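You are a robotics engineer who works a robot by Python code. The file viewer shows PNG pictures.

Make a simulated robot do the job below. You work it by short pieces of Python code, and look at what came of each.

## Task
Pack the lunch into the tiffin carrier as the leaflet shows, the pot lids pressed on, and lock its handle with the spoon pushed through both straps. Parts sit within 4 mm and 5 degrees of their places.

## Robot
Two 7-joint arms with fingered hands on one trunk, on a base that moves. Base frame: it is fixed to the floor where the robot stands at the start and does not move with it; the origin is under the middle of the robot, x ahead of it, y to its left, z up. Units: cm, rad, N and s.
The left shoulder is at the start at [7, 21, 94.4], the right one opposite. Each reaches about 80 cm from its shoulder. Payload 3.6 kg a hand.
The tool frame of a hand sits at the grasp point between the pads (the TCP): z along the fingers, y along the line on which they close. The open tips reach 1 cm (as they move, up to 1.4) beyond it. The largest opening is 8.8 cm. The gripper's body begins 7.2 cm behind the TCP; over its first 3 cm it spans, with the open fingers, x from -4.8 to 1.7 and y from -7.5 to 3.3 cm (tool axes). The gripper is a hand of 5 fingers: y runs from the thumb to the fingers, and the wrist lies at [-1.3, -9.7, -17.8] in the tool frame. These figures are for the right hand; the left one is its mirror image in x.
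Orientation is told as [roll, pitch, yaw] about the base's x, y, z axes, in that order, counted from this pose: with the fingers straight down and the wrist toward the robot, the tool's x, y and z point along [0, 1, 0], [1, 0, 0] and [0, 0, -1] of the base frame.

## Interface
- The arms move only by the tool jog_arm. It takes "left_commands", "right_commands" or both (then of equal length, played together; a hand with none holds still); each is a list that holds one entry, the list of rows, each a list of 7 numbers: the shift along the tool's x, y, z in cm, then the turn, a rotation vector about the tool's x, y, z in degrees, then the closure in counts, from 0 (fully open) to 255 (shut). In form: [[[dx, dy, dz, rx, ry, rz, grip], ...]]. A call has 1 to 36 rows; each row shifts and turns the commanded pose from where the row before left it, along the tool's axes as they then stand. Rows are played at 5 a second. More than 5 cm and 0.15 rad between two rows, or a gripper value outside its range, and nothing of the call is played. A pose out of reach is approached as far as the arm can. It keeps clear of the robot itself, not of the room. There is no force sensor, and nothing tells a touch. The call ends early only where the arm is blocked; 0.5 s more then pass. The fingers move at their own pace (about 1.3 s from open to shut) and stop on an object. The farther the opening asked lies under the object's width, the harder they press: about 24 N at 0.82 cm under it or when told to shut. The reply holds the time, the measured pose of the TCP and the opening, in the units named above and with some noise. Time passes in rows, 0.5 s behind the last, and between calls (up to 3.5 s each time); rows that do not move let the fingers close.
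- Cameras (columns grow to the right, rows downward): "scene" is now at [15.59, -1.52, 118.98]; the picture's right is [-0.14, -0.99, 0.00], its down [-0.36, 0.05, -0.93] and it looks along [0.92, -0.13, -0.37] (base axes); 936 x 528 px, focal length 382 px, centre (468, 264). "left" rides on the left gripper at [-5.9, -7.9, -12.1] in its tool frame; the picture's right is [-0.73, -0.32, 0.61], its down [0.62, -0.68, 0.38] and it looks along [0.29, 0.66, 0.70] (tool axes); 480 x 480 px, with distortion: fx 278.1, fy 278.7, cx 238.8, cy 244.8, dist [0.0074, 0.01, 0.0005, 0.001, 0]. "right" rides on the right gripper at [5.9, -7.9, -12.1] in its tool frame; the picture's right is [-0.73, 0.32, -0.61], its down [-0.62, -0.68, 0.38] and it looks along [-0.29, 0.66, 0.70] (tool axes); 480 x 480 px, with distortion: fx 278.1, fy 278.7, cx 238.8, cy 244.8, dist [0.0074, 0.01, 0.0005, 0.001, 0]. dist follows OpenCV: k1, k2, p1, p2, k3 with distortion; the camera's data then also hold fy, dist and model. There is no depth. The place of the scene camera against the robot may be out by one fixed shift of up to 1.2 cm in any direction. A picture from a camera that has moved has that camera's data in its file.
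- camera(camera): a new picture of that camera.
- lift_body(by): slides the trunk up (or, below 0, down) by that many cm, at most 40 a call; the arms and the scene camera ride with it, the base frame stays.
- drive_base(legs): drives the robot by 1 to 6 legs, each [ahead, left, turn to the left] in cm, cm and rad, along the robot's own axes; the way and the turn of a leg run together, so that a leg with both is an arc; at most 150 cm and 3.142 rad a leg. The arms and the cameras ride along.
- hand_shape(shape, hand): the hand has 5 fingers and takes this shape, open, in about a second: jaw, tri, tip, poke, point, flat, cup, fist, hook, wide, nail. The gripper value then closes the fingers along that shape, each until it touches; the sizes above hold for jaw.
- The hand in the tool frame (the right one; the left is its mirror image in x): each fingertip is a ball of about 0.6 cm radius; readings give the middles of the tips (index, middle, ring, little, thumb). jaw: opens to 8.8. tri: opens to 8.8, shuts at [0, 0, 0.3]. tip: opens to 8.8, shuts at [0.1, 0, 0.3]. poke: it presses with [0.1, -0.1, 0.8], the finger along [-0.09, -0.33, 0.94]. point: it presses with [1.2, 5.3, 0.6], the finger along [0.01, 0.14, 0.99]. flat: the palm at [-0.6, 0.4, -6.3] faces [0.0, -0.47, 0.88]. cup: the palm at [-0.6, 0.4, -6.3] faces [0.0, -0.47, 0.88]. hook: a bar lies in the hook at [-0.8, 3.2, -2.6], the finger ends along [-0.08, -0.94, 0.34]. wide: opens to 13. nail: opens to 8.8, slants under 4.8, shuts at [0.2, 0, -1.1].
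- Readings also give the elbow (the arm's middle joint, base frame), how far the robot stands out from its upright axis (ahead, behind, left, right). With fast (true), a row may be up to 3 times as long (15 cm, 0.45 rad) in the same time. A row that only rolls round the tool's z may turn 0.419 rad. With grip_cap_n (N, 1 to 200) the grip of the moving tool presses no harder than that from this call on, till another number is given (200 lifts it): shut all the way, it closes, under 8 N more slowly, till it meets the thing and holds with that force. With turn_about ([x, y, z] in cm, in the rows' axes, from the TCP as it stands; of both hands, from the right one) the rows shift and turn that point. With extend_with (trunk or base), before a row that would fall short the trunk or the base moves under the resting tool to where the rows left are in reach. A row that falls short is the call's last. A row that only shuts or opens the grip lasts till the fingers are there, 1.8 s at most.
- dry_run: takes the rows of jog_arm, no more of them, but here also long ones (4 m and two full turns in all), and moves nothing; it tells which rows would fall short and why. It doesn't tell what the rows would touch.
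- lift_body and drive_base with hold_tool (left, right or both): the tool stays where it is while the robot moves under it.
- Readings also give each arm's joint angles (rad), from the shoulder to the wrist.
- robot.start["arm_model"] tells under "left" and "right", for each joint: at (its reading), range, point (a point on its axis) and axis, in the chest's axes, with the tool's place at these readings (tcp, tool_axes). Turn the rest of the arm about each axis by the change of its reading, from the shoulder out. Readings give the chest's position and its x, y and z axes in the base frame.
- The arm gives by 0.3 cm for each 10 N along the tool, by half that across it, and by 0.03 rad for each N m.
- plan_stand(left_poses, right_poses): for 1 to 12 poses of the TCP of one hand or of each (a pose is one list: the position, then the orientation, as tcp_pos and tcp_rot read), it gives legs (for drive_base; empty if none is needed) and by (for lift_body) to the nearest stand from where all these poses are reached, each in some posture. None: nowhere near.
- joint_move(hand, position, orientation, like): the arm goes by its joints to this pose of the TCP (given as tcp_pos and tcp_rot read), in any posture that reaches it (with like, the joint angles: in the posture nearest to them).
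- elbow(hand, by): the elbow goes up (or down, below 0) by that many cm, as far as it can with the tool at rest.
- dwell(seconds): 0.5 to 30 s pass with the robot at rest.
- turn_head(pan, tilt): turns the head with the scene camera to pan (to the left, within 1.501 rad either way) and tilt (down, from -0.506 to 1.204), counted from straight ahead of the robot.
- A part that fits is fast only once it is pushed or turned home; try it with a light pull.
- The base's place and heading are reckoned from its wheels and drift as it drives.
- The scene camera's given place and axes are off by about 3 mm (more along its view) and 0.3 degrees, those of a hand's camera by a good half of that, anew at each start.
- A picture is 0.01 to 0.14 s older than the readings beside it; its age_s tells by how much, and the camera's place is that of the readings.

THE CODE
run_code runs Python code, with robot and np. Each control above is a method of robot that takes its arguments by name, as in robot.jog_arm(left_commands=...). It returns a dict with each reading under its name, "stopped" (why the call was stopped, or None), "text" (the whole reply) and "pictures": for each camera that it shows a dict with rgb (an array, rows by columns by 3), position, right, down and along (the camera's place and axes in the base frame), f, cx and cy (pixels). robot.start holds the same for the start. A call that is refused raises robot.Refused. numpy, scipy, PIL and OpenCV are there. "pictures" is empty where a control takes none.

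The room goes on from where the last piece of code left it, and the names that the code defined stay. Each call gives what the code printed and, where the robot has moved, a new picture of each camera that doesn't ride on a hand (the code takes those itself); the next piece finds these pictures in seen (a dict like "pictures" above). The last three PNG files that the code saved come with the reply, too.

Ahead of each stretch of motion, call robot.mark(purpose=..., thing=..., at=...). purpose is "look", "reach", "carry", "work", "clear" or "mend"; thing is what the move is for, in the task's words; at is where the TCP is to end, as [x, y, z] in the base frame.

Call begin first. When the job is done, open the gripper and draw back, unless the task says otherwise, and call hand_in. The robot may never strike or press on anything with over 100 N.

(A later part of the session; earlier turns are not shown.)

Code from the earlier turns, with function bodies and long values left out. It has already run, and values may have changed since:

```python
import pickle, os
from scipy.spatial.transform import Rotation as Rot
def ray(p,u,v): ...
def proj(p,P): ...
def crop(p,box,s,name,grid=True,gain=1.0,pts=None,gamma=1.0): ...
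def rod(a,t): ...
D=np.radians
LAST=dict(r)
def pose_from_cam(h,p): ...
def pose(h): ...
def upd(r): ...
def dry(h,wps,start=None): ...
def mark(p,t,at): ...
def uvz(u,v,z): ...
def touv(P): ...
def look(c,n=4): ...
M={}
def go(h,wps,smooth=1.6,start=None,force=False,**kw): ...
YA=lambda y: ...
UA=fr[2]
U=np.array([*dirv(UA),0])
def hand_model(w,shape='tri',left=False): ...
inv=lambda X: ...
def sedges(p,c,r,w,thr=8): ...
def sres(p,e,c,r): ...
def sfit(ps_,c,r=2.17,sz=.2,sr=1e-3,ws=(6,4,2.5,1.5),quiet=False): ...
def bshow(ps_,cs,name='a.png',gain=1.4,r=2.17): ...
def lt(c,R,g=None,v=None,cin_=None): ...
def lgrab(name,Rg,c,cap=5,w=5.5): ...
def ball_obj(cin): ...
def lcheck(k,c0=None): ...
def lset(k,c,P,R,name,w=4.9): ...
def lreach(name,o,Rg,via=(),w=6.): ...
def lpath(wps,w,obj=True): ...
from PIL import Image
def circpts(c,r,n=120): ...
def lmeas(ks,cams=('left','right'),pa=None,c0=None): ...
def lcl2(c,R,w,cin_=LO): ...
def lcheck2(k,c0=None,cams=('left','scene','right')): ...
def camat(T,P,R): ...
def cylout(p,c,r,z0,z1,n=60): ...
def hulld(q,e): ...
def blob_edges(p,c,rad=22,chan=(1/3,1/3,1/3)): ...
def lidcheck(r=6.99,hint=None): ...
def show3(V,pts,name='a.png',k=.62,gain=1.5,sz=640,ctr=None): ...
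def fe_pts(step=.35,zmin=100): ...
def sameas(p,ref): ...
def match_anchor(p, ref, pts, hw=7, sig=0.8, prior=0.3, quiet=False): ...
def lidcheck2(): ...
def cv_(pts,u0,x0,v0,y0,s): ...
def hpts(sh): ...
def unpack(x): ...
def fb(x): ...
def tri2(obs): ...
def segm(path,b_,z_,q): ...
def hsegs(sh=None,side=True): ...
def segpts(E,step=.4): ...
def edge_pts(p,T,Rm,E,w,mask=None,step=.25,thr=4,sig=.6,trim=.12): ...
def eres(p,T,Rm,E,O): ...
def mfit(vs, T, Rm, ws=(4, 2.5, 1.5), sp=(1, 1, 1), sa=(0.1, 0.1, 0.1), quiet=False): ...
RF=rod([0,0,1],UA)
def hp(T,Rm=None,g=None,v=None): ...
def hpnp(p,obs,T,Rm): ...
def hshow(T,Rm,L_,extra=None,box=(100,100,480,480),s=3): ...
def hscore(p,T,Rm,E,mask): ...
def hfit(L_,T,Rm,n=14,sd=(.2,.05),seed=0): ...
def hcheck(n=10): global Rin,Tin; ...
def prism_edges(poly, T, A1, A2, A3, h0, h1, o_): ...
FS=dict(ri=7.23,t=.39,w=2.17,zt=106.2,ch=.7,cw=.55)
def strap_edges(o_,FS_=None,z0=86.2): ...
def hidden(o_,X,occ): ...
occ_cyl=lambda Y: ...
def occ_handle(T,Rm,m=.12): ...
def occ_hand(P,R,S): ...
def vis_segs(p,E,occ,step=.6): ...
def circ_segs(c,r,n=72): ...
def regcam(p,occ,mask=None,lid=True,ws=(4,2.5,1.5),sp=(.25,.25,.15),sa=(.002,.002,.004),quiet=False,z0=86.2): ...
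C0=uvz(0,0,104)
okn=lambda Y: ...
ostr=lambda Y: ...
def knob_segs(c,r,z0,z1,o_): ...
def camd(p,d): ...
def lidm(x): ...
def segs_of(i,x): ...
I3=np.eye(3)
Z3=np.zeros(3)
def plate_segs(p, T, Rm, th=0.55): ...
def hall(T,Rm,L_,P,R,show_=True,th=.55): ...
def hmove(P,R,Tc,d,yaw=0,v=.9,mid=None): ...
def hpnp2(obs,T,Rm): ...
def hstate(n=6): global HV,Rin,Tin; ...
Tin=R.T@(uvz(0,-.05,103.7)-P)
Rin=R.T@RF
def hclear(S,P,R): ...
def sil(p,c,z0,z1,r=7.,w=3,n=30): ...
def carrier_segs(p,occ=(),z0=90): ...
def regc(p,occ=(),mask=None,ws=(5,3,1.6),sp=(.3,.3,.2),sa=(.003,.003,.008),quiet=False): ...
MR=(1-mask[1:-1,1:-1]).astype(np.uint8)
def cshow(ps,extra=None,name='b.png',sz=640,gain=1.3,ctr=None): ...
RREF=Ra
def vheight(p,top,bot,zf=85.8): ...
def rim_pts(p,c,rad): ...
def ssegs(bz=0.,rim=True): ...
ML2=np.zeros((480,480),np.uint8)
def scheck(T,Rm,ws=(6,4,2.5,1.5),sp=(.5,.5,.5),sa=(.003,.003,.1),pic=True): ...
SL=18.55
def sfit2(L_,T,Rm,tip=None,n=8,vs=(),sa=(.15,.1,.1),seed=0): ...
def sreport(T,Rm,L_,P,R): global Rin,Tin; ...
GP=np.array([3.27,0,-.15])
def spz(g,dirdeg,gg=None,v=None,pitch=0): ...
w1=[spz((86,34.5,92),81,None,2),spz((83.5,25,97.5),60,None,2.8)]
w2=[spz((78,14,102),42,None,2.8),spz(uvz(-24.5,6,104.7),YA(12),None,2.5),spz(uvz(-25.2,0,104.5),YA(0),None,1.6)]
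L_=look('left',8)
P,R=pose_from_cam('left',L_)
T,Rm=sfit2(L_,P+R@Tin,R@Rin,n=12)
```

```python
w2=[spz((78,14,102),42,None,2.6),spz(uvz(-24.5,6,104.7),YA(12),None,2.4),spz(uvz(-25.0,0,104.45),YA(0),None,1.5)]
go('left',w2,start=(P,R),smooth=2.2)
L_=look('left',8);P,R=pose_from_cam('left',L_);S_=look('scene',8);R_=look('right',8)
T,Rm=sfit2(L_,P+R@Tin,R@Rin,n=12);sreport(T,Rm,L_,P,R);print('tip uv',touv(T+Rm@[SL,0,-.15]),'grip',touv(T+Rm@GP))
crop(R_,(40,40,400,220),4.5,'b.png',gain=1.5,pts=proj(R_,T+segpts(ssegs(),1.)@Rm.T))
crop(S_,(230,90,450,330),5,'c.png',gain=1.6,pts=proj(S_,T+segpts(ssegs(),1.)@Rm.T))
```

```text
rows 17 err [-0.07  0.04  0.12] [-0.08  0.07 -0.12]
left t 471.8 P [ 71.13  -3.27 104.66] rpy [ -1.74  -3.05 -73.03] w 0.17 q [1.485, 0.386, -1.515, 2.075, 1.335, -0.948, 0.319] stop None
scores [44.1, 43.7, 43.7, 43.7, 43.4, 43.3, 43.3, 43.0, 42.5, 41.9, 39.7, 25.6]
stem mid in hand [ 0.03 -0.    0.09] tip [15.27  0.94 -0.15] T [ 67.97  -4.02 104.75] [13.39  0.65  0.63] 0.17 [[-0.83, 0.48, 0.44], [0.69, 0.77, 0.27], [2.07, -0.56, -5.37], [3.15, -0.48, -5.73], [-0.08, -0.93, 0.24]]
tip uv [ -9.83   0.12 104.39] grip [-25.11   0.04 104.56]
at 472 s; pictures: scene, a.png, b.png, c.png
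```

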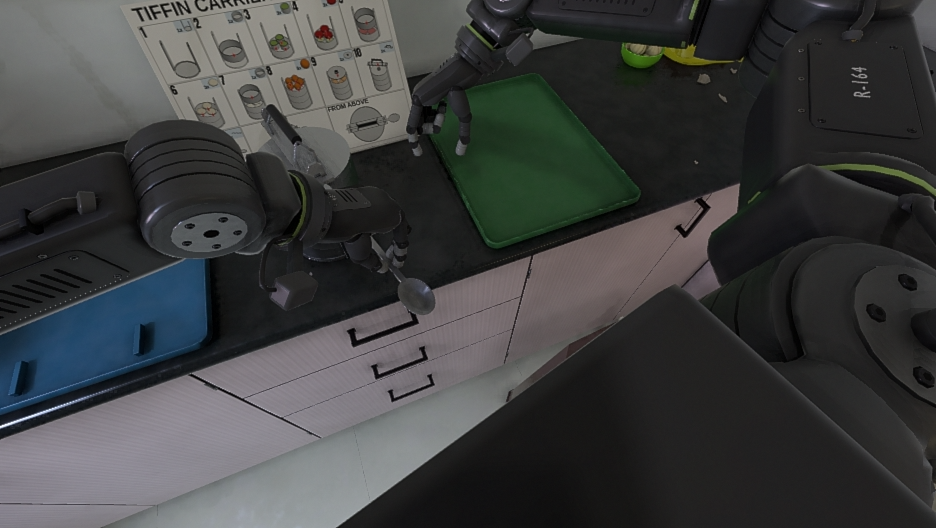

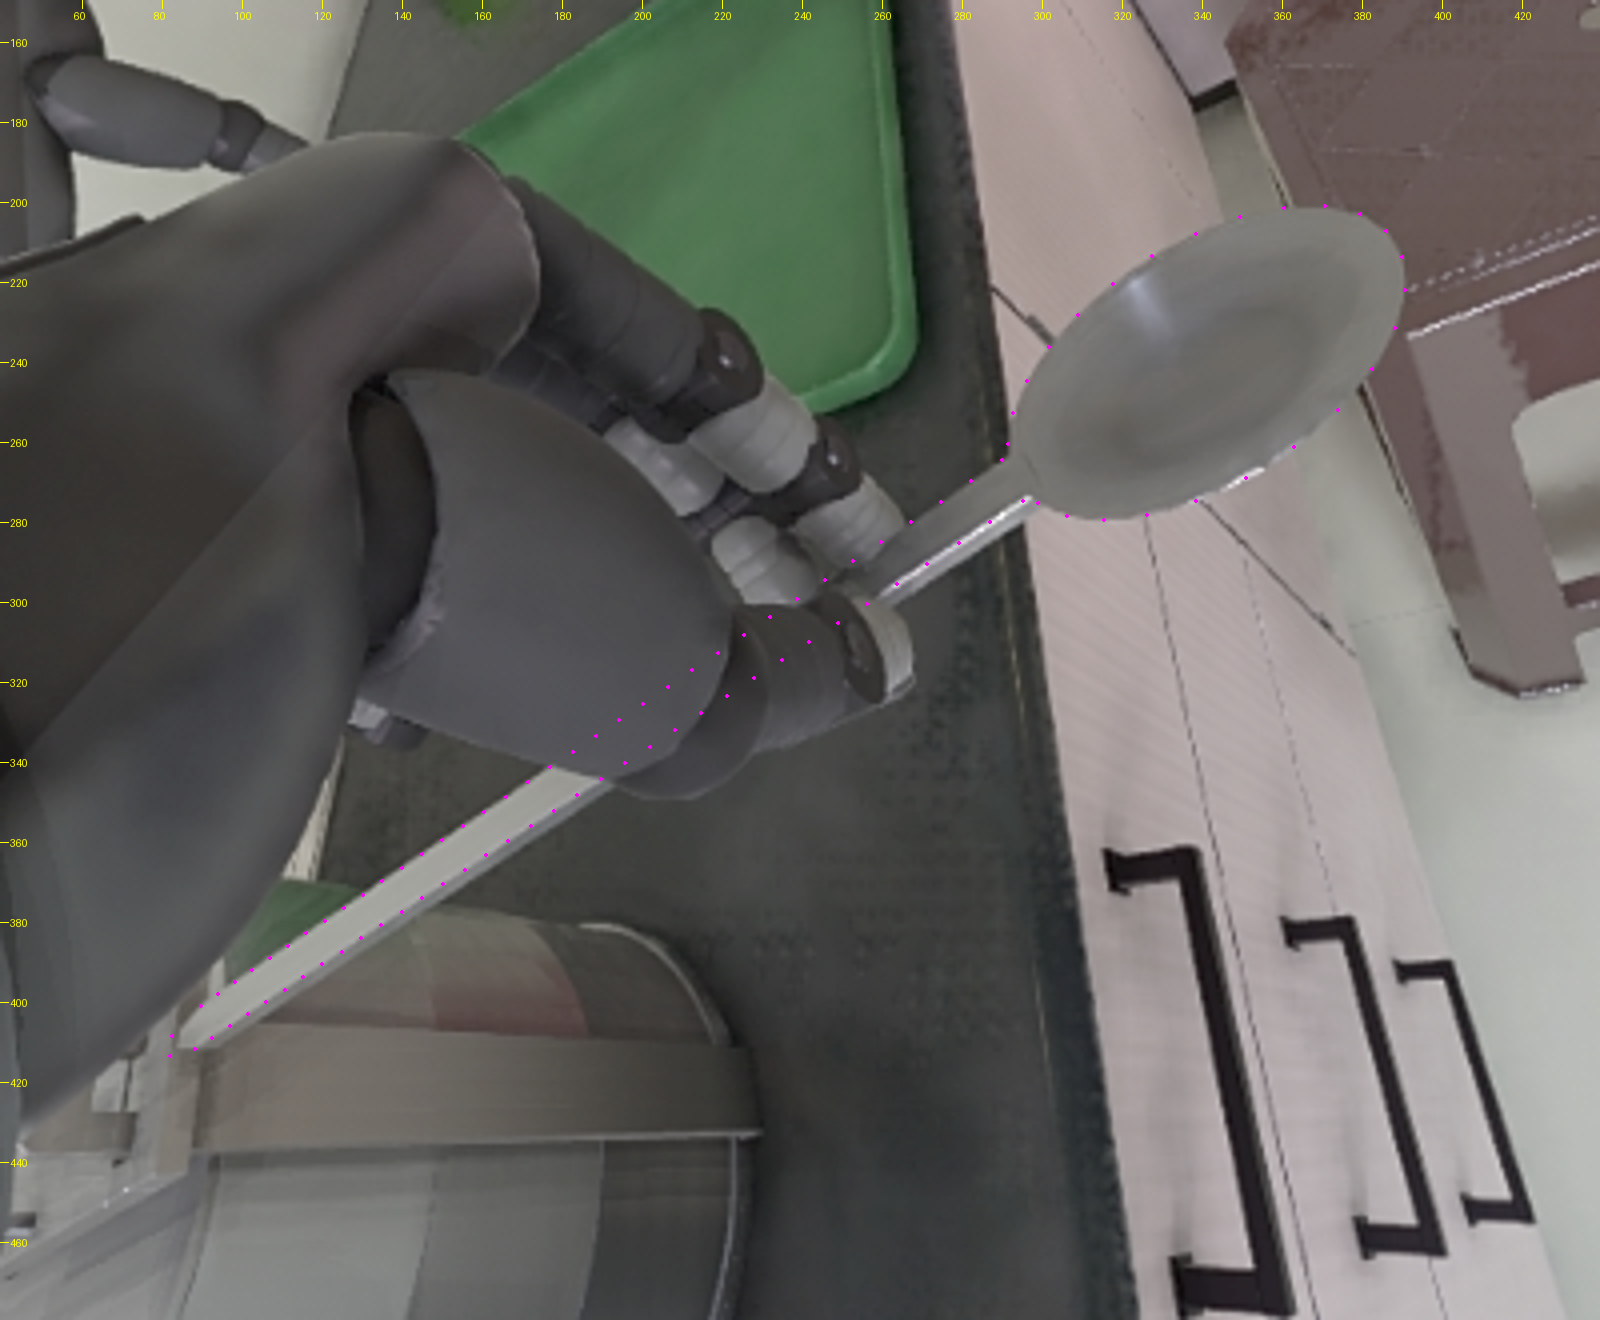

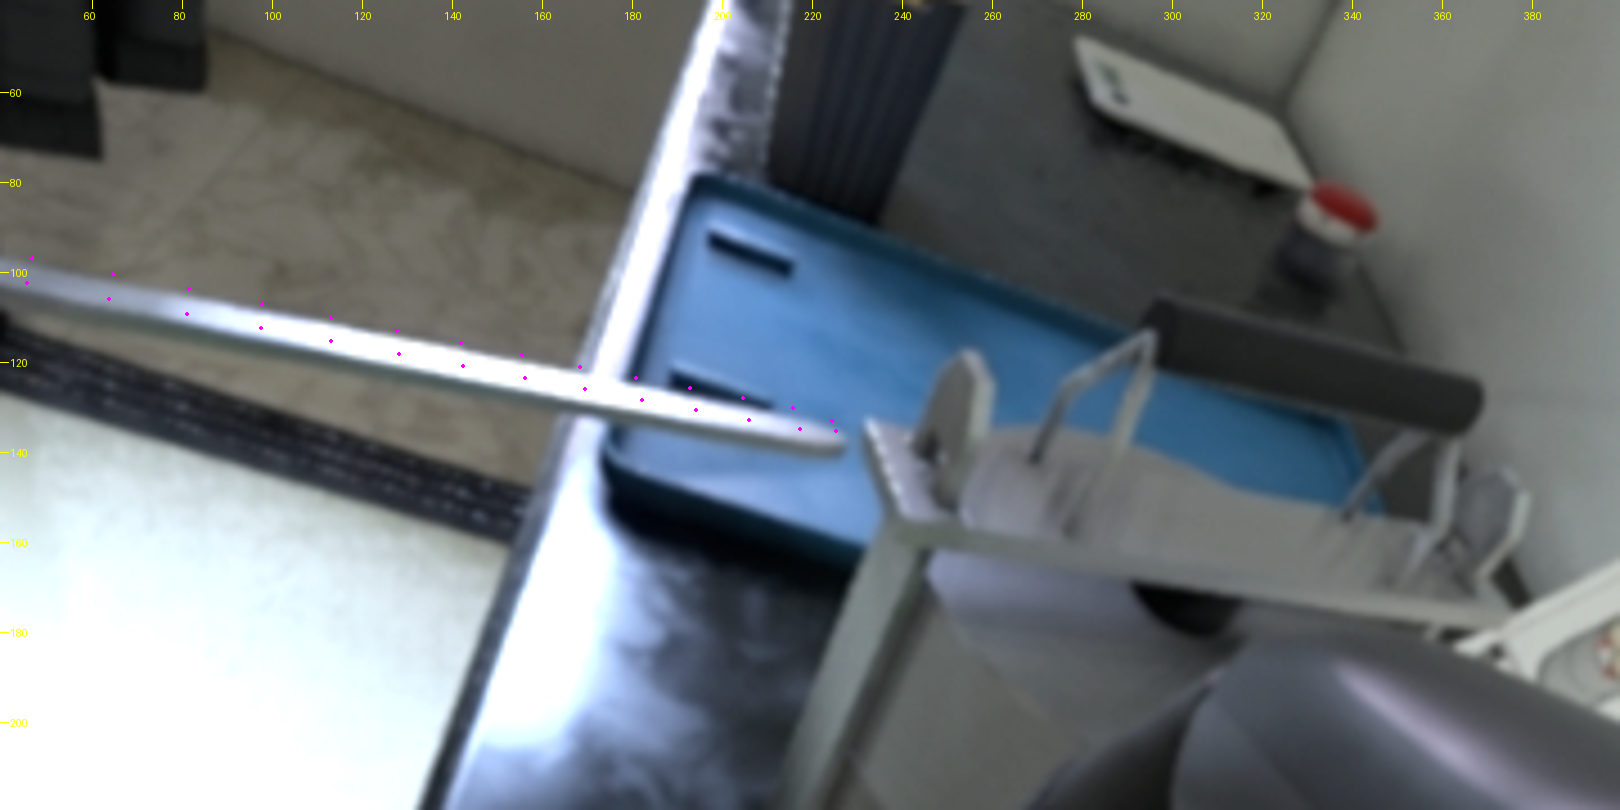

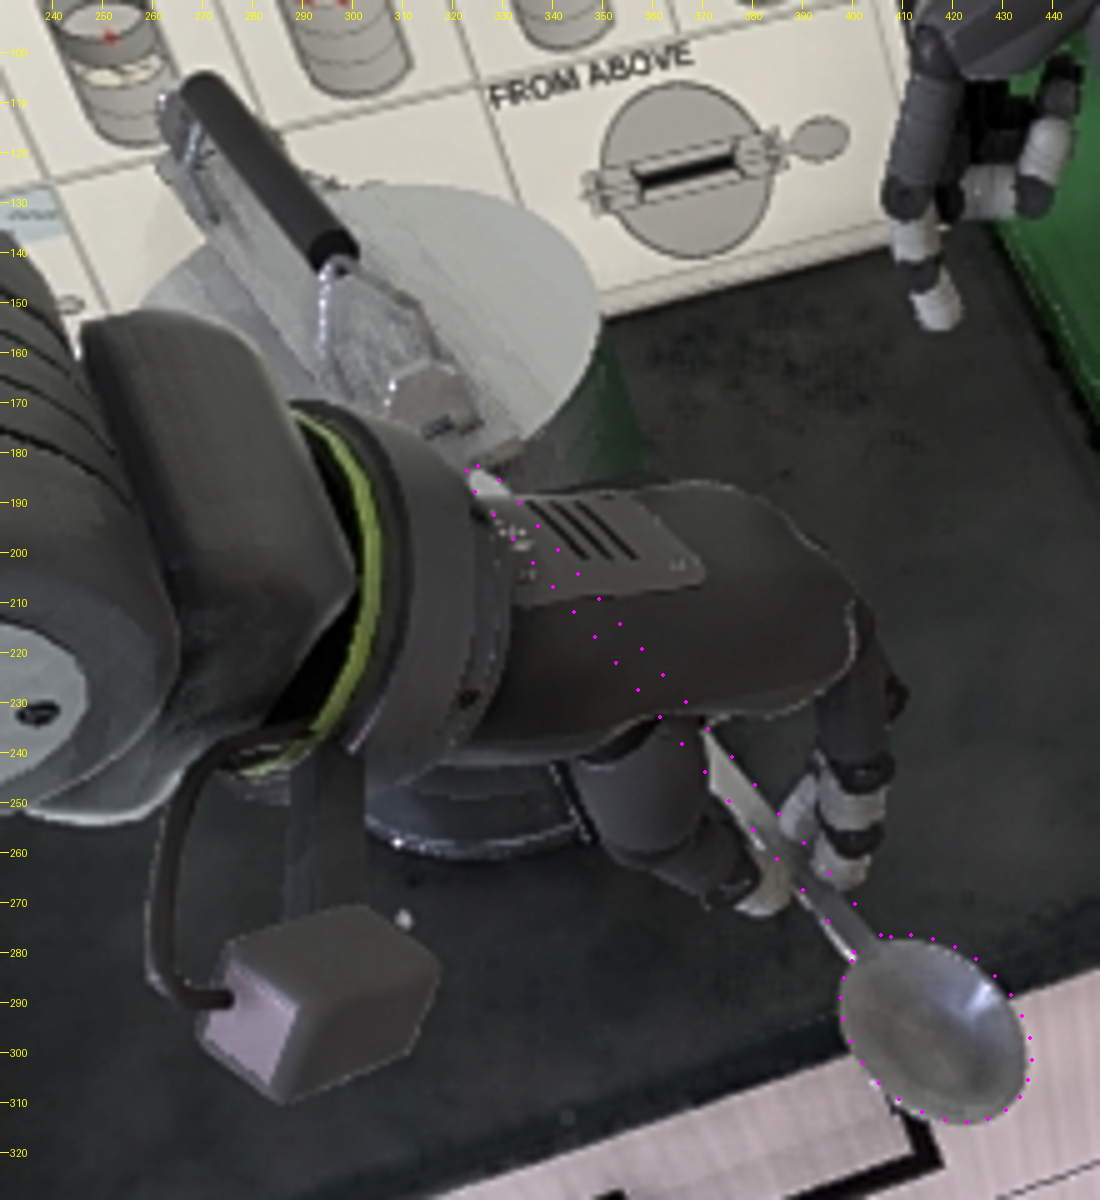

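```python
HZ=104.24
def hole_pts(sg,step=.1):
    E=[]
    for rr in(FS['ri'],FS['ri']+FS['t']):
        c=[uvz(sg*rr,a*.45,HZ+b_*.43) for a,b_ in((-1,-1),(1,-1),(1,1),(-1,1),(-1,-1))];E+=list(zip(c[:-1],c[1:]))
    return segpts(E,step)
def stem_segs(p,T,Rm,th=.3):
    o_=Rm.T@(p['position']-T);poly=[(0.1,-.35),(SL-.8,-.35),(SL,-.16),(SL,.16),(SL-.8,.35),(0.1,.35)]
    E=[e[:2] for e in prism_edges(poly,Z3,I3[0],I3[1],I3[2],-th,0,o_) if not(abs(e[0][0]-.1)<.01 and abs(e[1][0]-.1)<.01)]
    return E+ssegs()[5:]
ARM=lambda P,R:(lambda Y:np.linalg.norm(np.cross(Y-(P+R@[1.3,-3,-8]),R@np.array([0,-.53,-.85])),axis=-1)<np.where((Y-(P+R@[1.3,-3,-8]))@(R@np.array([0,-.53,-.85]))>0,5.5,0))
def sstate(n=4,held=True,T=None,Rm=None,w_=0.3,pics=None):
    global Tin,Rin,SV
    L_=look('left',8);P,R=pose_from_cam('left',L_);S_=look('scene',8);R_=look('right',8)
    if held:T,Rm=P+R@Tin,R@Rin
    ohd=occ_hand(P,R,hand_model(w_,'tri',True));arm=ARM(P,R)
    osp=lambda Y:(lambda Z:(Z[...,0]>-5.3)&(Z[...,0]<SL+.2)&(abs(Z[...,1])<np.where(Z[...,0]<0,1.9,.55))&(abs(Z[...,2]+.15)<.35))((Y-T)@Rm)
    La=regc(L_,[osp],ML2,ws=(4,2.5,1.5),sp=(.15,.15,.15),quiet=True);Sa=regc(S_,[ohd,arm,osp],quiet=True);Ra=regc(sameas(R_,RREF),[ohd,osp],MR,sp=(.1,.1,.1),ws=(4,2.5,1.5),quiet=True)
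    print('reg',La['T'],Sa['T'],Ra['T'])
    if held:
        T,Rm=sfit2(L_,T,Rm,n=n);Tl,Rl=R.T@(T-P),R.T@Rm;T=C0+La['Q'].T@(T-C0-La['T']);Rm=La['Q'].T@Rm
    bar=lambda Y:(abs(((Y-M['plate'])@RF)[...,0])<4.5)&(np.hypot(((Y-M['plate'])@RF)[...,1],((Y-M['plate'])@RF)[...,2]-3.87)<.9)
    arch=lambda Y:(lambda Z:(abs(abs(Z[...,0])-4.1)<.45)&(Z[...,2]>0)&(Z[...,2]<3.6)&(abs(abs(Z[...,1])-np.clip((3.9-Z[...,2])*.6,0,1.4))<.4))((Y-M['plate'])@RF)
    vs=[]
    for p,m,oc in((La,ML2,[]),(Sa,None,[ohd,arm]),(Ra,MR,[ohd])):
        vs.append((p,[(Rm.T@(a-T),Rm.T@(b_-T)) for a,b_ in vis_segs(p,[(T+Rm@a,T+Rm@b_) for a,b_ in stem_segs(p,T,Rm)],oc+[ostr,bar,arch],.8)],m))
    def rep(nm,T,Rm):
        a=touv(T+Rm@[SL,0,-.15]);g=touv(T+Rm@[0,0,-.15]);at=lambda u:np.round((g+(a-g)*(u-g[0])/(a[0]-g[0]))[1:],2)
        print(nm,'tip',a,'neck',g,'near hole',at(-7.42),'far hole',at(7.42),'ang',np.degrees(Rot.from_matrix(RF.T@Rm).as_rotvec()))
    rep('start',T,Rm)
    for nm,v in(('SR',vs[1:]),('all',vs)):
        T1,R1=mfit(v,T,Rm,ws=(2.5,1.6,1.2),sp=(.2,.2,.2),sa=(.03,.015,.015),quiet=True);rep(nm,T1,R1)
    if held:print('in hand tip',Tl+Rl@[SL,0,-.15],'grip',Tl+Rl@GP);Tin,Rin=Tl,Rl
    SV=(La,Sa,Ra);tip=T1+R1@[SL,0,0];ims=[]
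    for p,hw in((La,42),(Sa,28),(Ra,32)):
        pts=np.vstack([T1+segpts(stem_segs(p,T1,R1),.4)@R1.T,hole_pts(-1,.3),hole_pts(1,.3)]);u0,v0=proj(p,tip)[0].astype(int)
        crop(p,(u0-hw,v0-hw,u0+hw,v0+hw),640/(2*hw)+1e-6,'t.png',gain=1.5,pts=proj(p,pts));a=np.array(Image.open('t.png'))[:640,:640]
        crop(p,(u0-hw,v0-hw,u0+hw,v0+hw),640/(2*hw)+1e-6,'t.png',gain=1.5);ims.append(np.vstack([a,np.array(Image.open('t.png'))[:640,:640]]))
    os.remove('t.png');Image.fromarray(np.hstack(ims)).save('a.png')
    return T1,R1,P,R
T,Rm,P,R=sstate()
cshow(SV,T+segpts(ssegs(),.6)@Rm.T)
```

```text
reg [-0.18 -0.08 -0.17] [-0.13  0.04  0.02] [-0.01  0.02  0.02]
scores [44.9, 44.6, 40.6, 39.5]
start tip [ -9.64   0.07 104.45] neck [-28.18   0.05 104.78] near hole [  0.07 104.41] far hole [  0.09 104.15] ang [0.77 1.02 0.06]
SR tip [ -9.81  -0.01 104.45] neck [-28.36  -0.1  104.74] near hole [  0.   104.41] far hole [  0.07 104.18] ang [0.85 0.9  0.26]
all tip [ -9.65   0.05 104.42] neck [-28.2   -0.02 104.67] near hole [  0.06 104.39] far hole [  0.12 104.19] ang [-0.13  0.78  0.24]
in hand tip [15.27  1.01 -0.03] grip [0.03 0.01 0.12]
at 472 s; pictures: a.png, b.png
```

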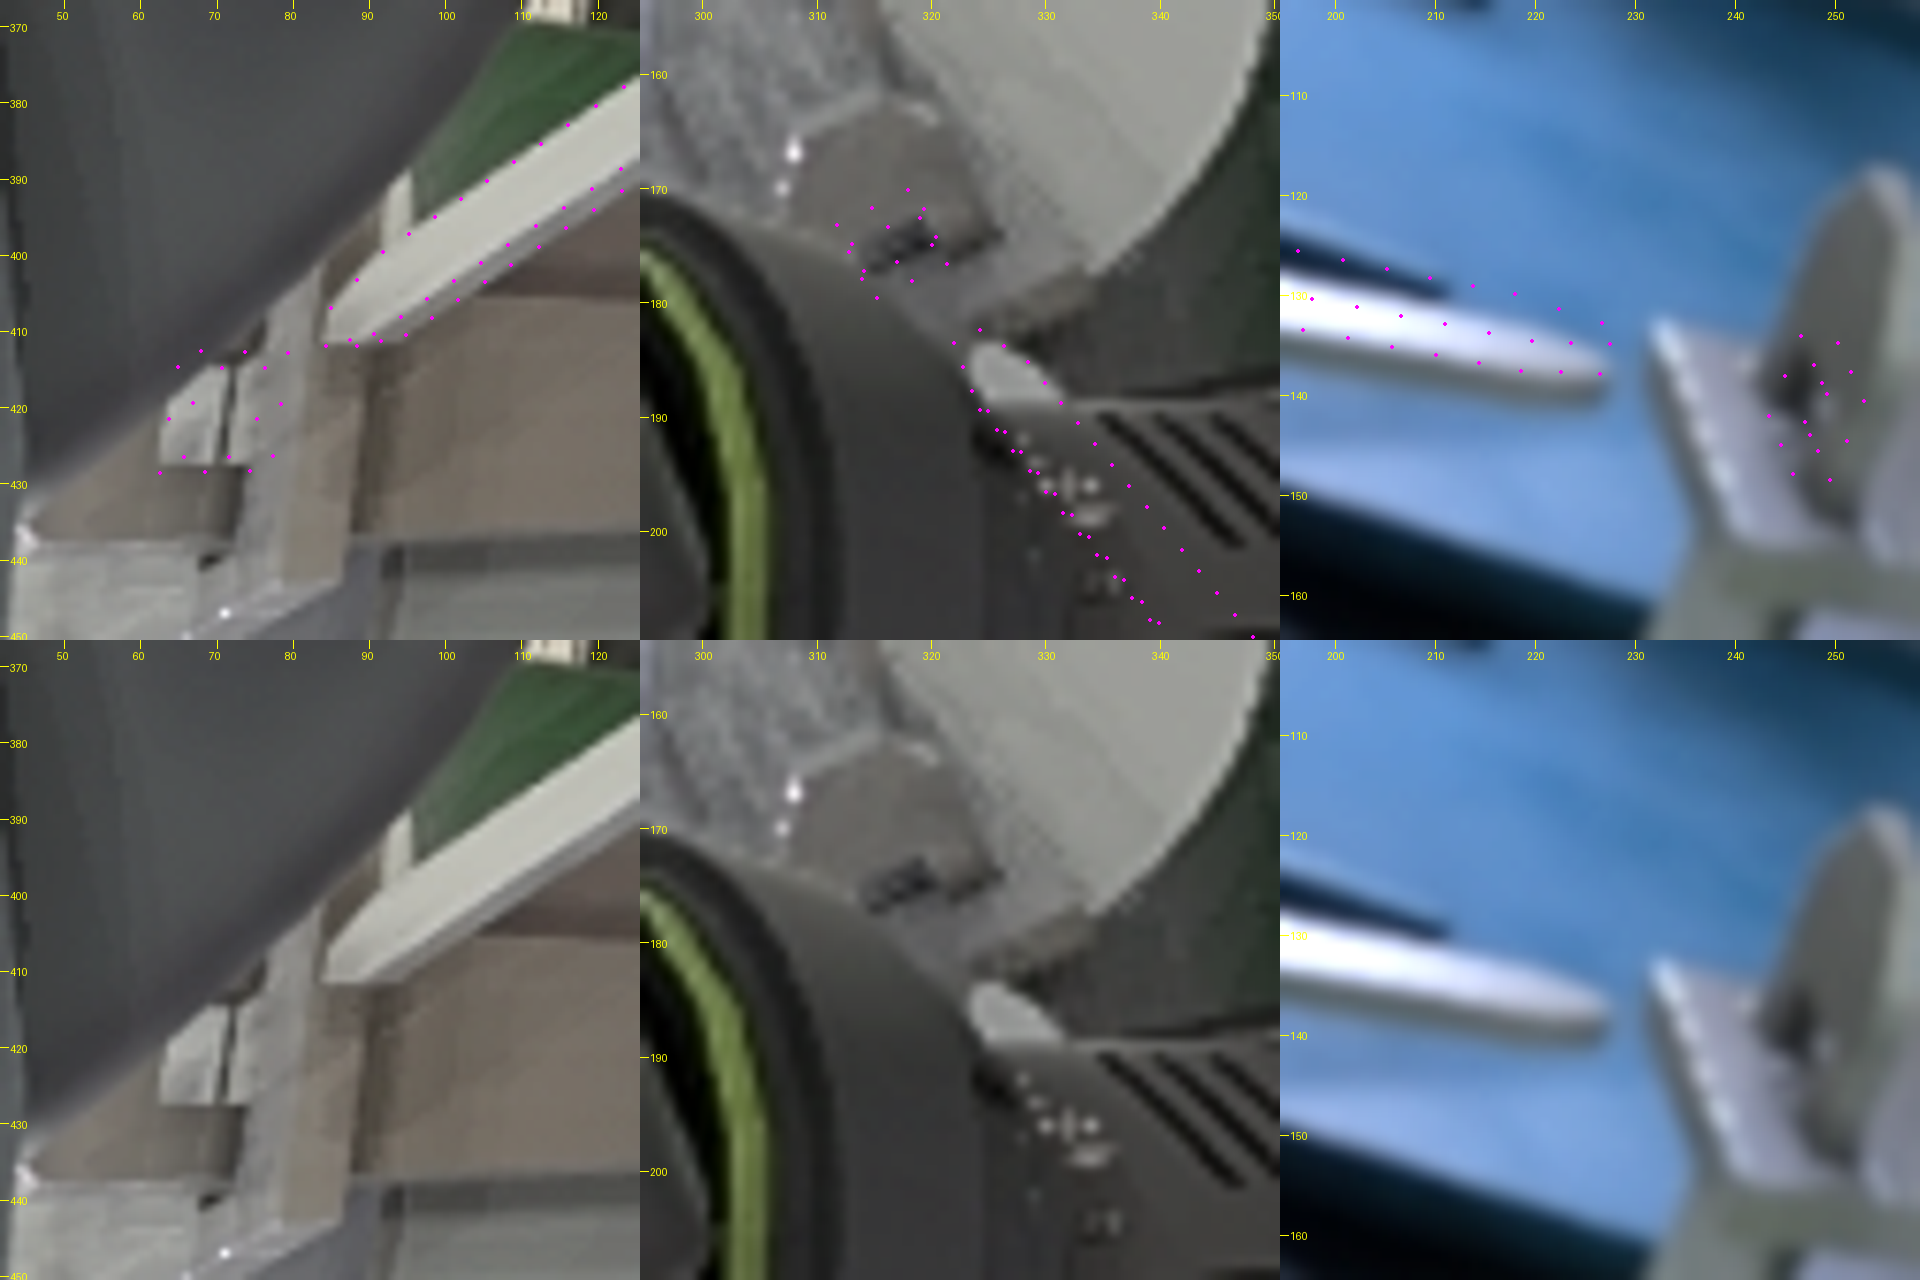

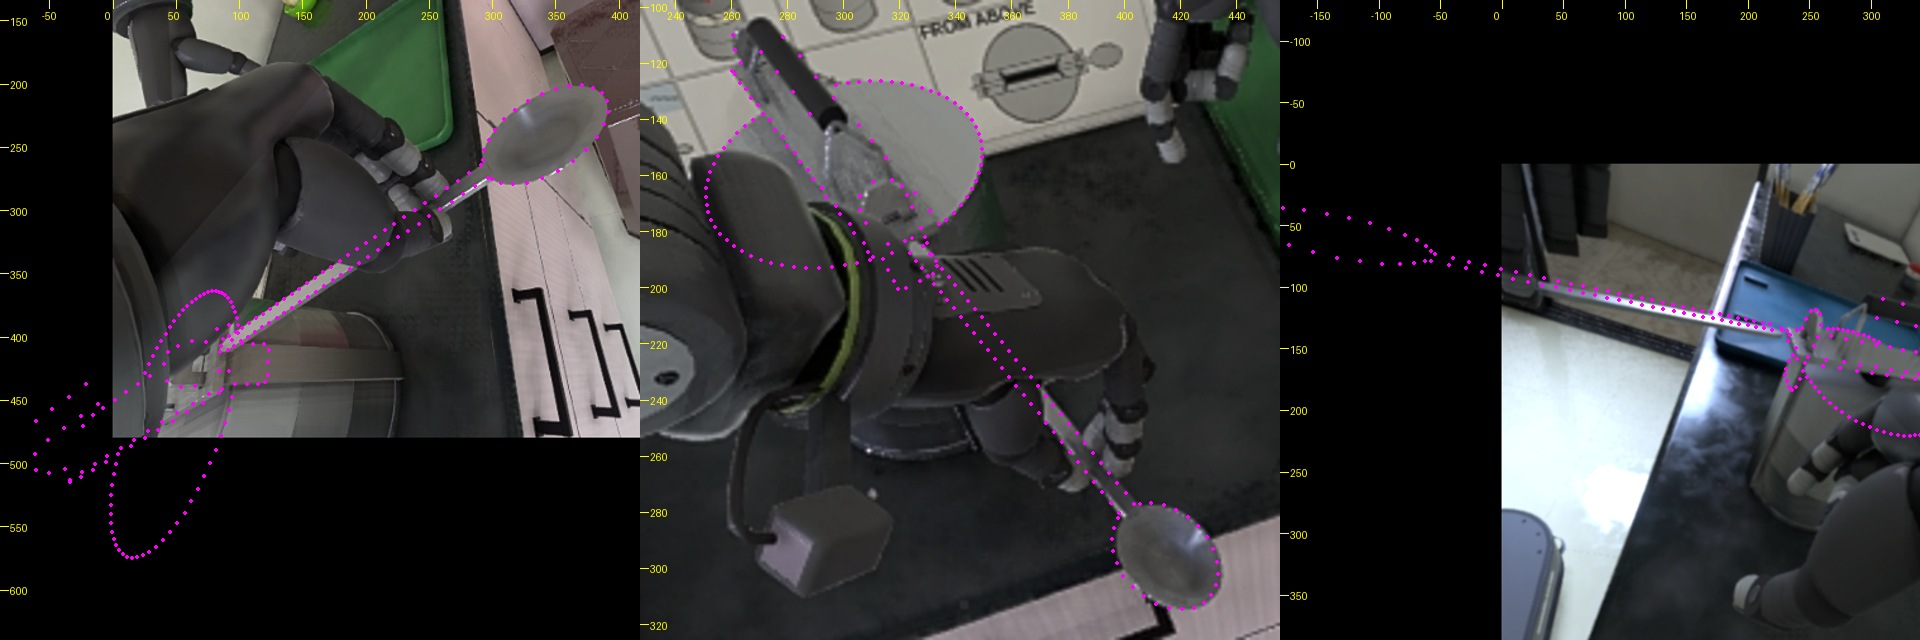

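```python
La,Sa,Ra=SV
X,e=tri2([(La,(84.3,408.7)),(Sa,(324.4,183.9)),(Ra,(227.2,136.2))]);print(touv(X),e)
for pr in([(La,(84.3,408.7)),(Ra,(227.2,136.2))],[(Sa,(324.4,183.9)),(Ra,(227.2,136.2))]):print(touv(tri2(pr)[0]),tri2(pr)[1])
def aim(T,Rm,X):
    g_=T+Rm@[3.27,0,0];a=X-g_;a/=np.linalg.norm(a);R1=Rot.from_rotvec(np.cross(Rm[:,0],a)).as_matrix()@Rm;return X-R1@[SL,0,0],R1
T2,R2=aim(T-[0,0,.1],Rm,X)
def svs(T,Rm,P,R,w_=.3):
    La,Sa,Ra=SV;ohd=occ_hand(P,R,hand_model(w_,'tri',True));arm=ARM(P,R)
    bar=lambda Y:(abs(((Y-M['plate'])@RF)[...,0])<4.5)&(np.hypot(((Y-M['plate'])@RF)[...,1],((Y-M['plate'])@RF)[...,2]-3.87)<.9)
    arch=lambda Y:(lambda Z:(abs(abs(Z[...,0])-4.1)<.45)&(Z[...,2]>0)&(Z[...,2]<3.6)&(abs(abs(Z[...,1])-np.clip((3.9-Z[...,2])*.6,0,1.4))<.4))((Y-M['plate'])@RF)
    return [(p,[(Rm.T@(a-T),Rm.T@(b_-T)) for a,b_ in vis_segs(p,[(T+Rm@a,T+Rm@b_) for a,b_ in stem_segs(p,T,Rm)],oc+[ostr,bar,arch],.8)],m) for p,m,oc in((La,ML2,[]),(Sa,None,[ohd,arm]),(Ra,MR,[ohd]))]
def srep(nm,T,Rm):
    a=touv(T+Rm@[SL,0,-.15]);g=touv(T+Rm@[0,0,-.15]);at=lambda u:np.round((g+(a-g)*(u-g[0])/(a[0]-g[0]))[1:],2)
    print(nm,'tip',a,'neck',g,'near hole',at(-7.42),'far hole',at(7.42),'ang',np.degrees(Rot.from_matrix(RF.T@Rm).as_rotvec()))
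vs=svs(T2,R2,P,R);srep('aimed',T2,R2)
T3_,R3=mfit(vs,T2,R2,ws=(1.6,1.3,1.2),sp=(.2,.2,.2),sa=(.03,.015,.015));srep('all',T3_,R3)
crop(Ra,(0,80,270,165),7,'a.png',gain=1.5,pts=proj(Ra,T3_+segpts(stem_segs(Ra,T3_,R3),1.)@R3.T))
crop(Ra,(215,105,275,165),15,'b.png',gain=1.5,pts=proj(Ra,np.vstack([M['plate']+segpts(plate_segs(Ra,M['plate'],RF,.58),.5)@RF.T,[(a+b_)/2 for a,b_ in vis_segs(Ra,strap_edges(Ra['position'],z0=101),[occ_cyl,occ_handle(M['plate'],RF,0)],.3)]])))
crop(La,(35,385,115,460),12,'c.png',gain=1.5,pts=proj(La,np.vstack([M['plate']+segpts(plate_segs(La,M['plate'],RF,.58),.3)@RF.T,[(a+b_)/2 for a,b_ in vis_segs(La,strap_edges(La['position'],z0=101),[occ_cyl,occ_handle(M['plate'],RF,0)],.3)]])))
```

```text
[ -9.62  -0.04 104.44] [0.12, 0.1, 0.03]
[ -9.58  -0.05 104.48] [0.07, 0.07]
[ -9.63  -0.04 104.37] [0.04, 0.04]
aimed tip [ -9.63  -0.04 104.29] neck [-28.17  -0.   104.58] near hole [ -0.05 104.26] far hole [ -0.07 104.03] ang [-0.13  0.87 -0.11]
mfit d [-0.03 -0.16 -0.1 ] [ 0.04 -0.02  0.3 ] [143, 77, 132] med 0.27
all tip [ -9.69  -0.09 104.2 ] neck [-28.24  -0.15 104.48] near hole [ -0.08 104.17] far hole [ -0.04 103.94] ang [-0.09  0.86  0.18]
at 472 s; pictures: a.png, b.png, c.png
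```

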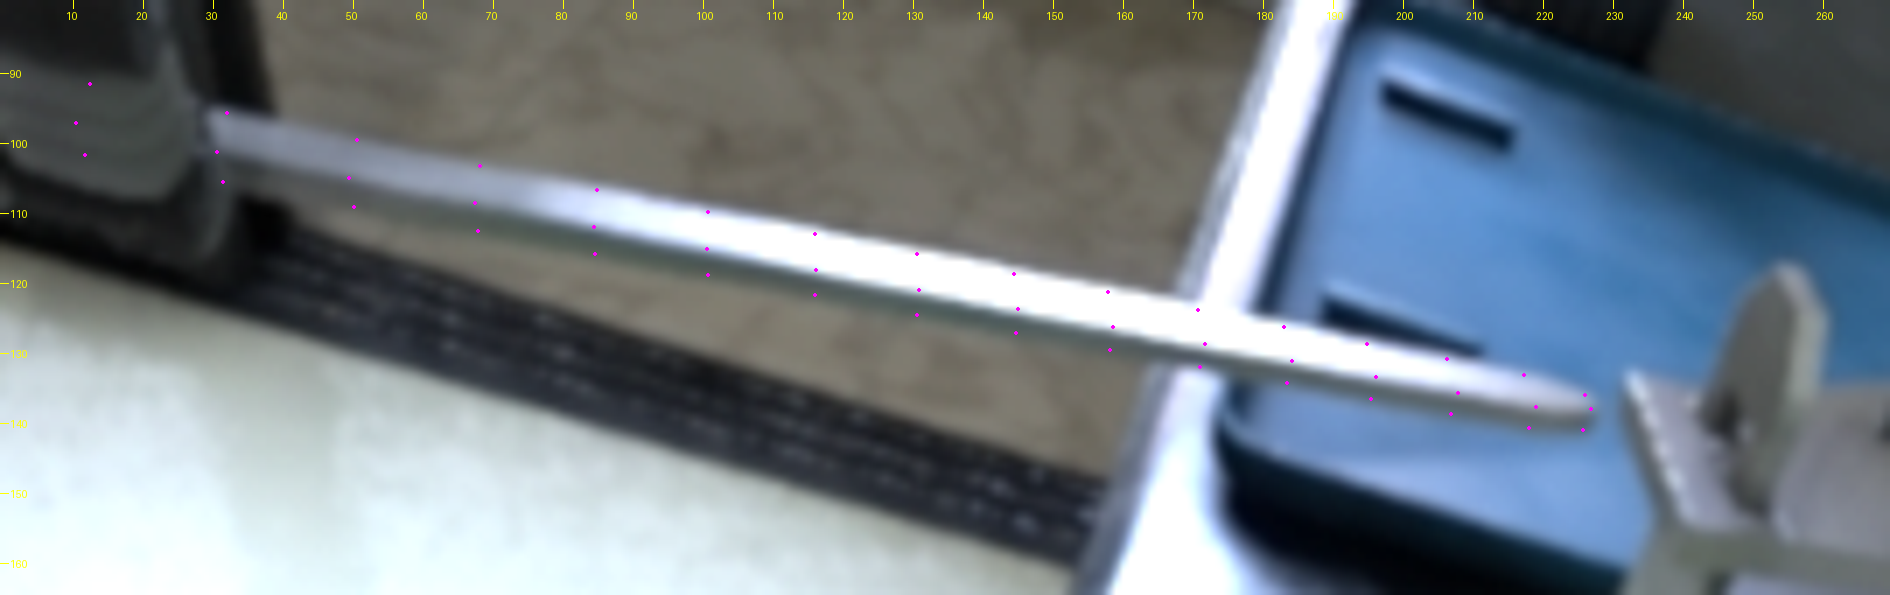

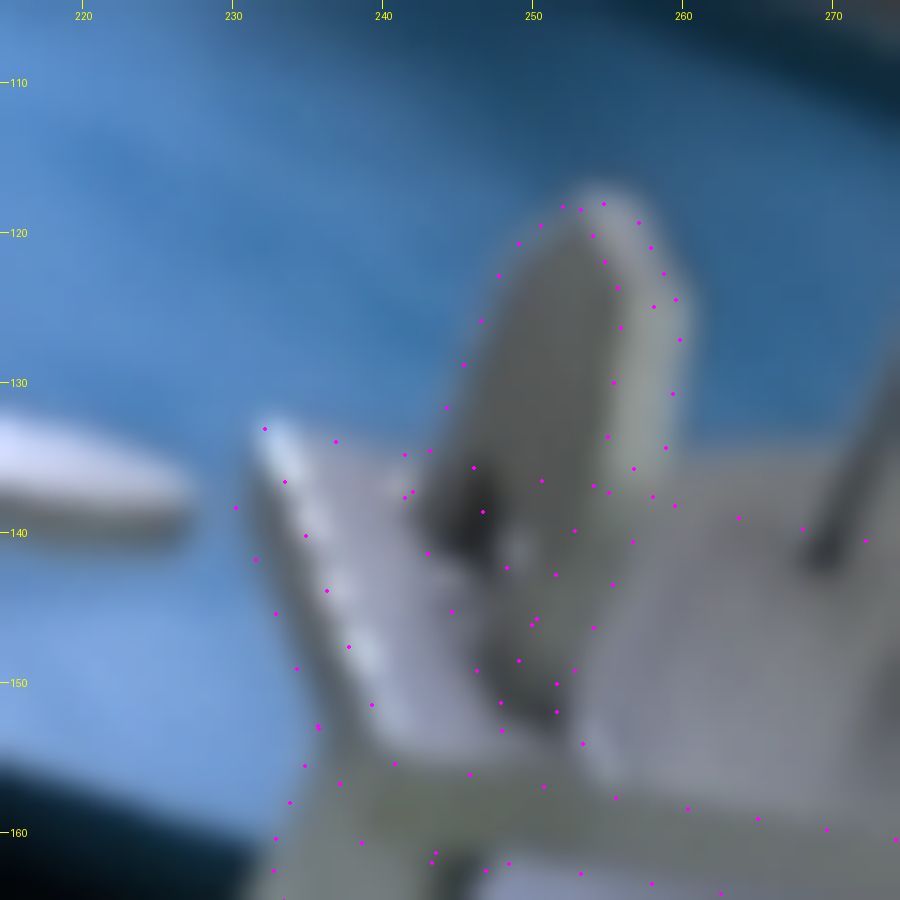

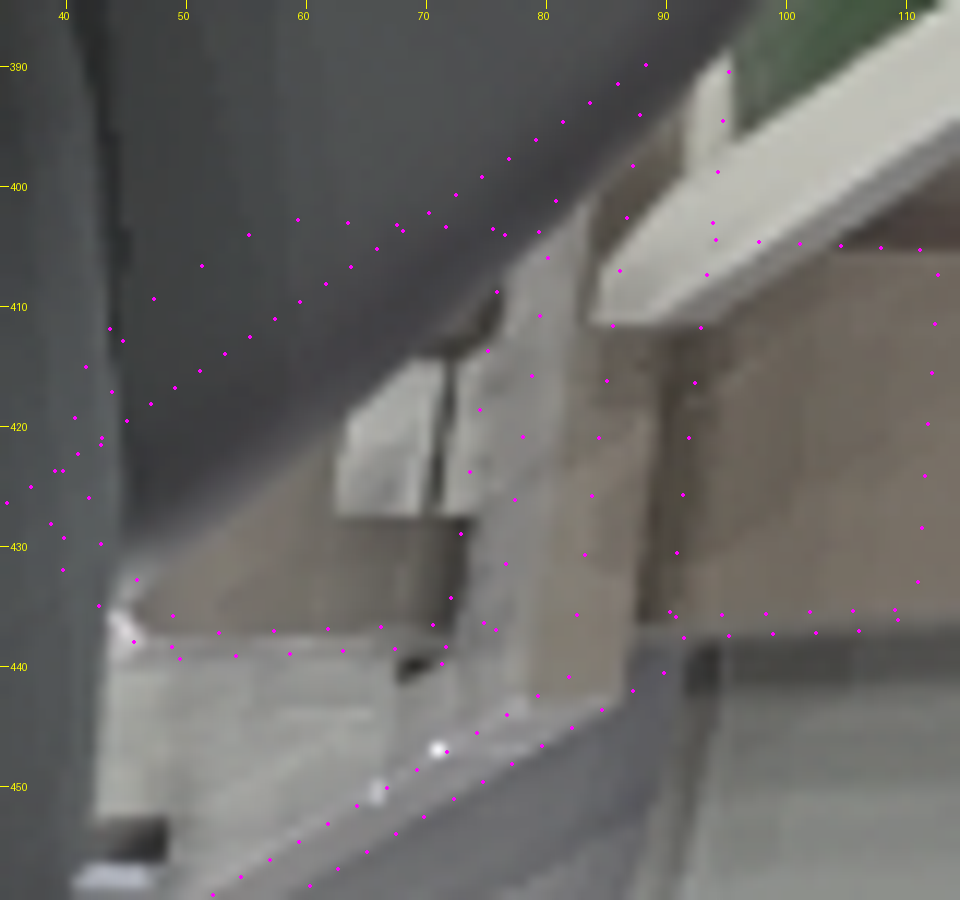

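```python
def smove(T,Rm,P,R,tip,pitch=0,yaw=0,v=.6,keep=True,pre=None):
    # T,Rm are in the carrier's map; the same shift and turn are given to the hand
    t0=T+Rm@[SL,0,-.15];a=rod([0,0,1],UA+D(yaw))@rod([0,1,0],D(pitch))@I3[0];Q=Rot.from_rotvec(np.cross(Rm[:,0],a)).as_matrix()
    W_=[]
    for tp in ([pre] if pre is not None else [])+[tip]:W_.append((tp+Q@(P-t0),Q@R,None,v))
    go('left',W_,start=(P,R),smooth=1.4)
    P1,R1=pose('left');D_=R1@R.T
    return P1+D_@(T-P),D_@Rm
def sstate2(T,Rm,w_=.3,n=5,held=True,ctr=None):
    global SV,Tin,Rin
    L_=look('left',8);P,R=pose_from_cam('left',L_);S_=look('scene',8);R_=look('right',8)
    ohd=occ_hand(P,R,hand_model(w_,'tri',True));arm=ARM(P,R)
    osp=lambda Y:(lambda Z:(Z[...,0]>-5.3)&(Z[...,0]<SL+.2)&(abs(Z[...,1])<np.where(Z[...,0]<0,1.9,.55))&(abs(Z[...,2]+.15)<.35))((Y-T)@Rm)
    La=regc(L_,[osp],ML2,ws=(5,3,1.5),sp=(.15,.15,.15),quiet=True);Sa=regc(S_,[ohd,arm,osp],quiet=True);Ra=regc(sameas(R_,RREF),[ohd,osp],MR,sp=(.1,.1,.1),ws=(4,2.5,1.5),quiet=True)
    print('reg',La['T'],Sa['T'],Ra['T']);SV=(La,Sa,Ra);vs=svs(T,Rm,P,R,w_);rng=np.random.default_rng(0);best=[]
    for i in range(n):
        Q=Rot.from_rotvec(rng.normal(0,[.01,.01,.012])*(i>0)).as_matrix();g_=T+Rm@[3.27,0,0]+rng.normal(0,.12,3)*(i>0);R1=Rm@Q;T1=g_-R1@[3.27,0,0]
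        T1,R1=mfit(vs,T1,R1,ws=(2.6,1.6,1.2),sp=(.25,.25,.25),sa=(.03,.02,.02),quiet=True);best.append((sum(hscore(p,T1,R1,E,m) for p,E,m in vs),T1,R1))
    best.sort(key=lambda t:-t[0]);_,T1,R1=best[0];srep('pred',T,Rm)
    for b_ in best[:3]:srep('%.0f'%b_[0],b_[1],b_[2])
    if held:
        Tl,Rl=sfit2(L_,P+R@Tin,R@Rin,n=1);Tin,Rin=R.T@(Tl-P),R.T@Rl;print('in hand tip',Tin+Rin@[SL,0,-.15],'grip',Tin+Rin@GP)
    tip=T1+R1@[SL,0,0];ims=[]
    for p,hw in((La,50),(Sa,32),(Ra,40)):
        pts=np.vstack([T1+segpts(stem_segs(p,T1,R1),.6)@R1.T]);u0,v0=proj(p,tip-U if ctr is None else ctr)[0].astype(int)
        crop(p,(u0-hw,v0-hw,u0+hw,v0+hw),640/(2*hw)+1e-6,'t.png',gain=1.5,pts=proj(p,pts));a=np.array(Image.open('t.png'))[:640,:640]
        crop(p,(u0-hw,v0-hw,u0+hw,v0+hw),640/(2*hw)+1e-6,'t.png',gain=1.5);ims.append(np.vstack([a,np.array(Image.open('t.png'))[:640,:640]]))
    os.remove('t.png');Image.fromarray(np.hstack(ims)).save('a.png')
    return T1,R1,P,R
T,Rm=(T3_+T2)/2,R3
mark('work','spoon',uvz(-9.9,0,104.3))
T,Rm=smove(T,Rm,P,R,uvz(-8.1,0,104.27),pre=uvz(-9.2,0,104.29),v=.5)
T,Rm,P,R=sstate2(T,Rm,n=8)
```

```text
rows 5 err [-0.09  0.11 -0.03] [-0.35 -0.12 -0.19]
left t 473.3 P [ 72.53  -2.75 104.42] rpy [ -0.87  -3.48 -73.46] w 0.17 q [1.478, 0.396, -1.515, 2.039, 1.351, -0.935, 0.253] stop None
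reg [-0.17 -0.03 -0.13] [-0.07  0.04 -0.02] [0.01 0.03 0.04]
pred tip [ -8.17   0.07 104.25] neck [-26.72   0.13 104.24] near hole [  0.07 104.25] far hole [  0.02 104.26] ang [-0.46 -0.04 -0.19]
167 tip [ -8.24  -0.13 104.15] neck [-26.79  -0.   104.14] near hole [ -0.13 104.15] far hole [ -0.23 104.16] ang [ 1.26 -0.04 -0.38]
164 tip [ -8.24  -0.13 104.16] neck [-26.79   0.   104.13] near hole [ -0.14 104.16] far hole [ -0.24 104.18] ang [ 1.13 -0.09 -0.41]
160 tip [ -8.24  -0.14 104.17] neck [-26.79   0.01 104.11] near hole [ -0.15 104.17] far hole [ -0.27 104.21] ang [ 0.07 -0.16 -0.47]
scores [42.6]
in hand tip [15.28  0.91 -0.15] grip [ 0.03 -0.02  0.07]
at 473 s; pictures: scene, a.png
```

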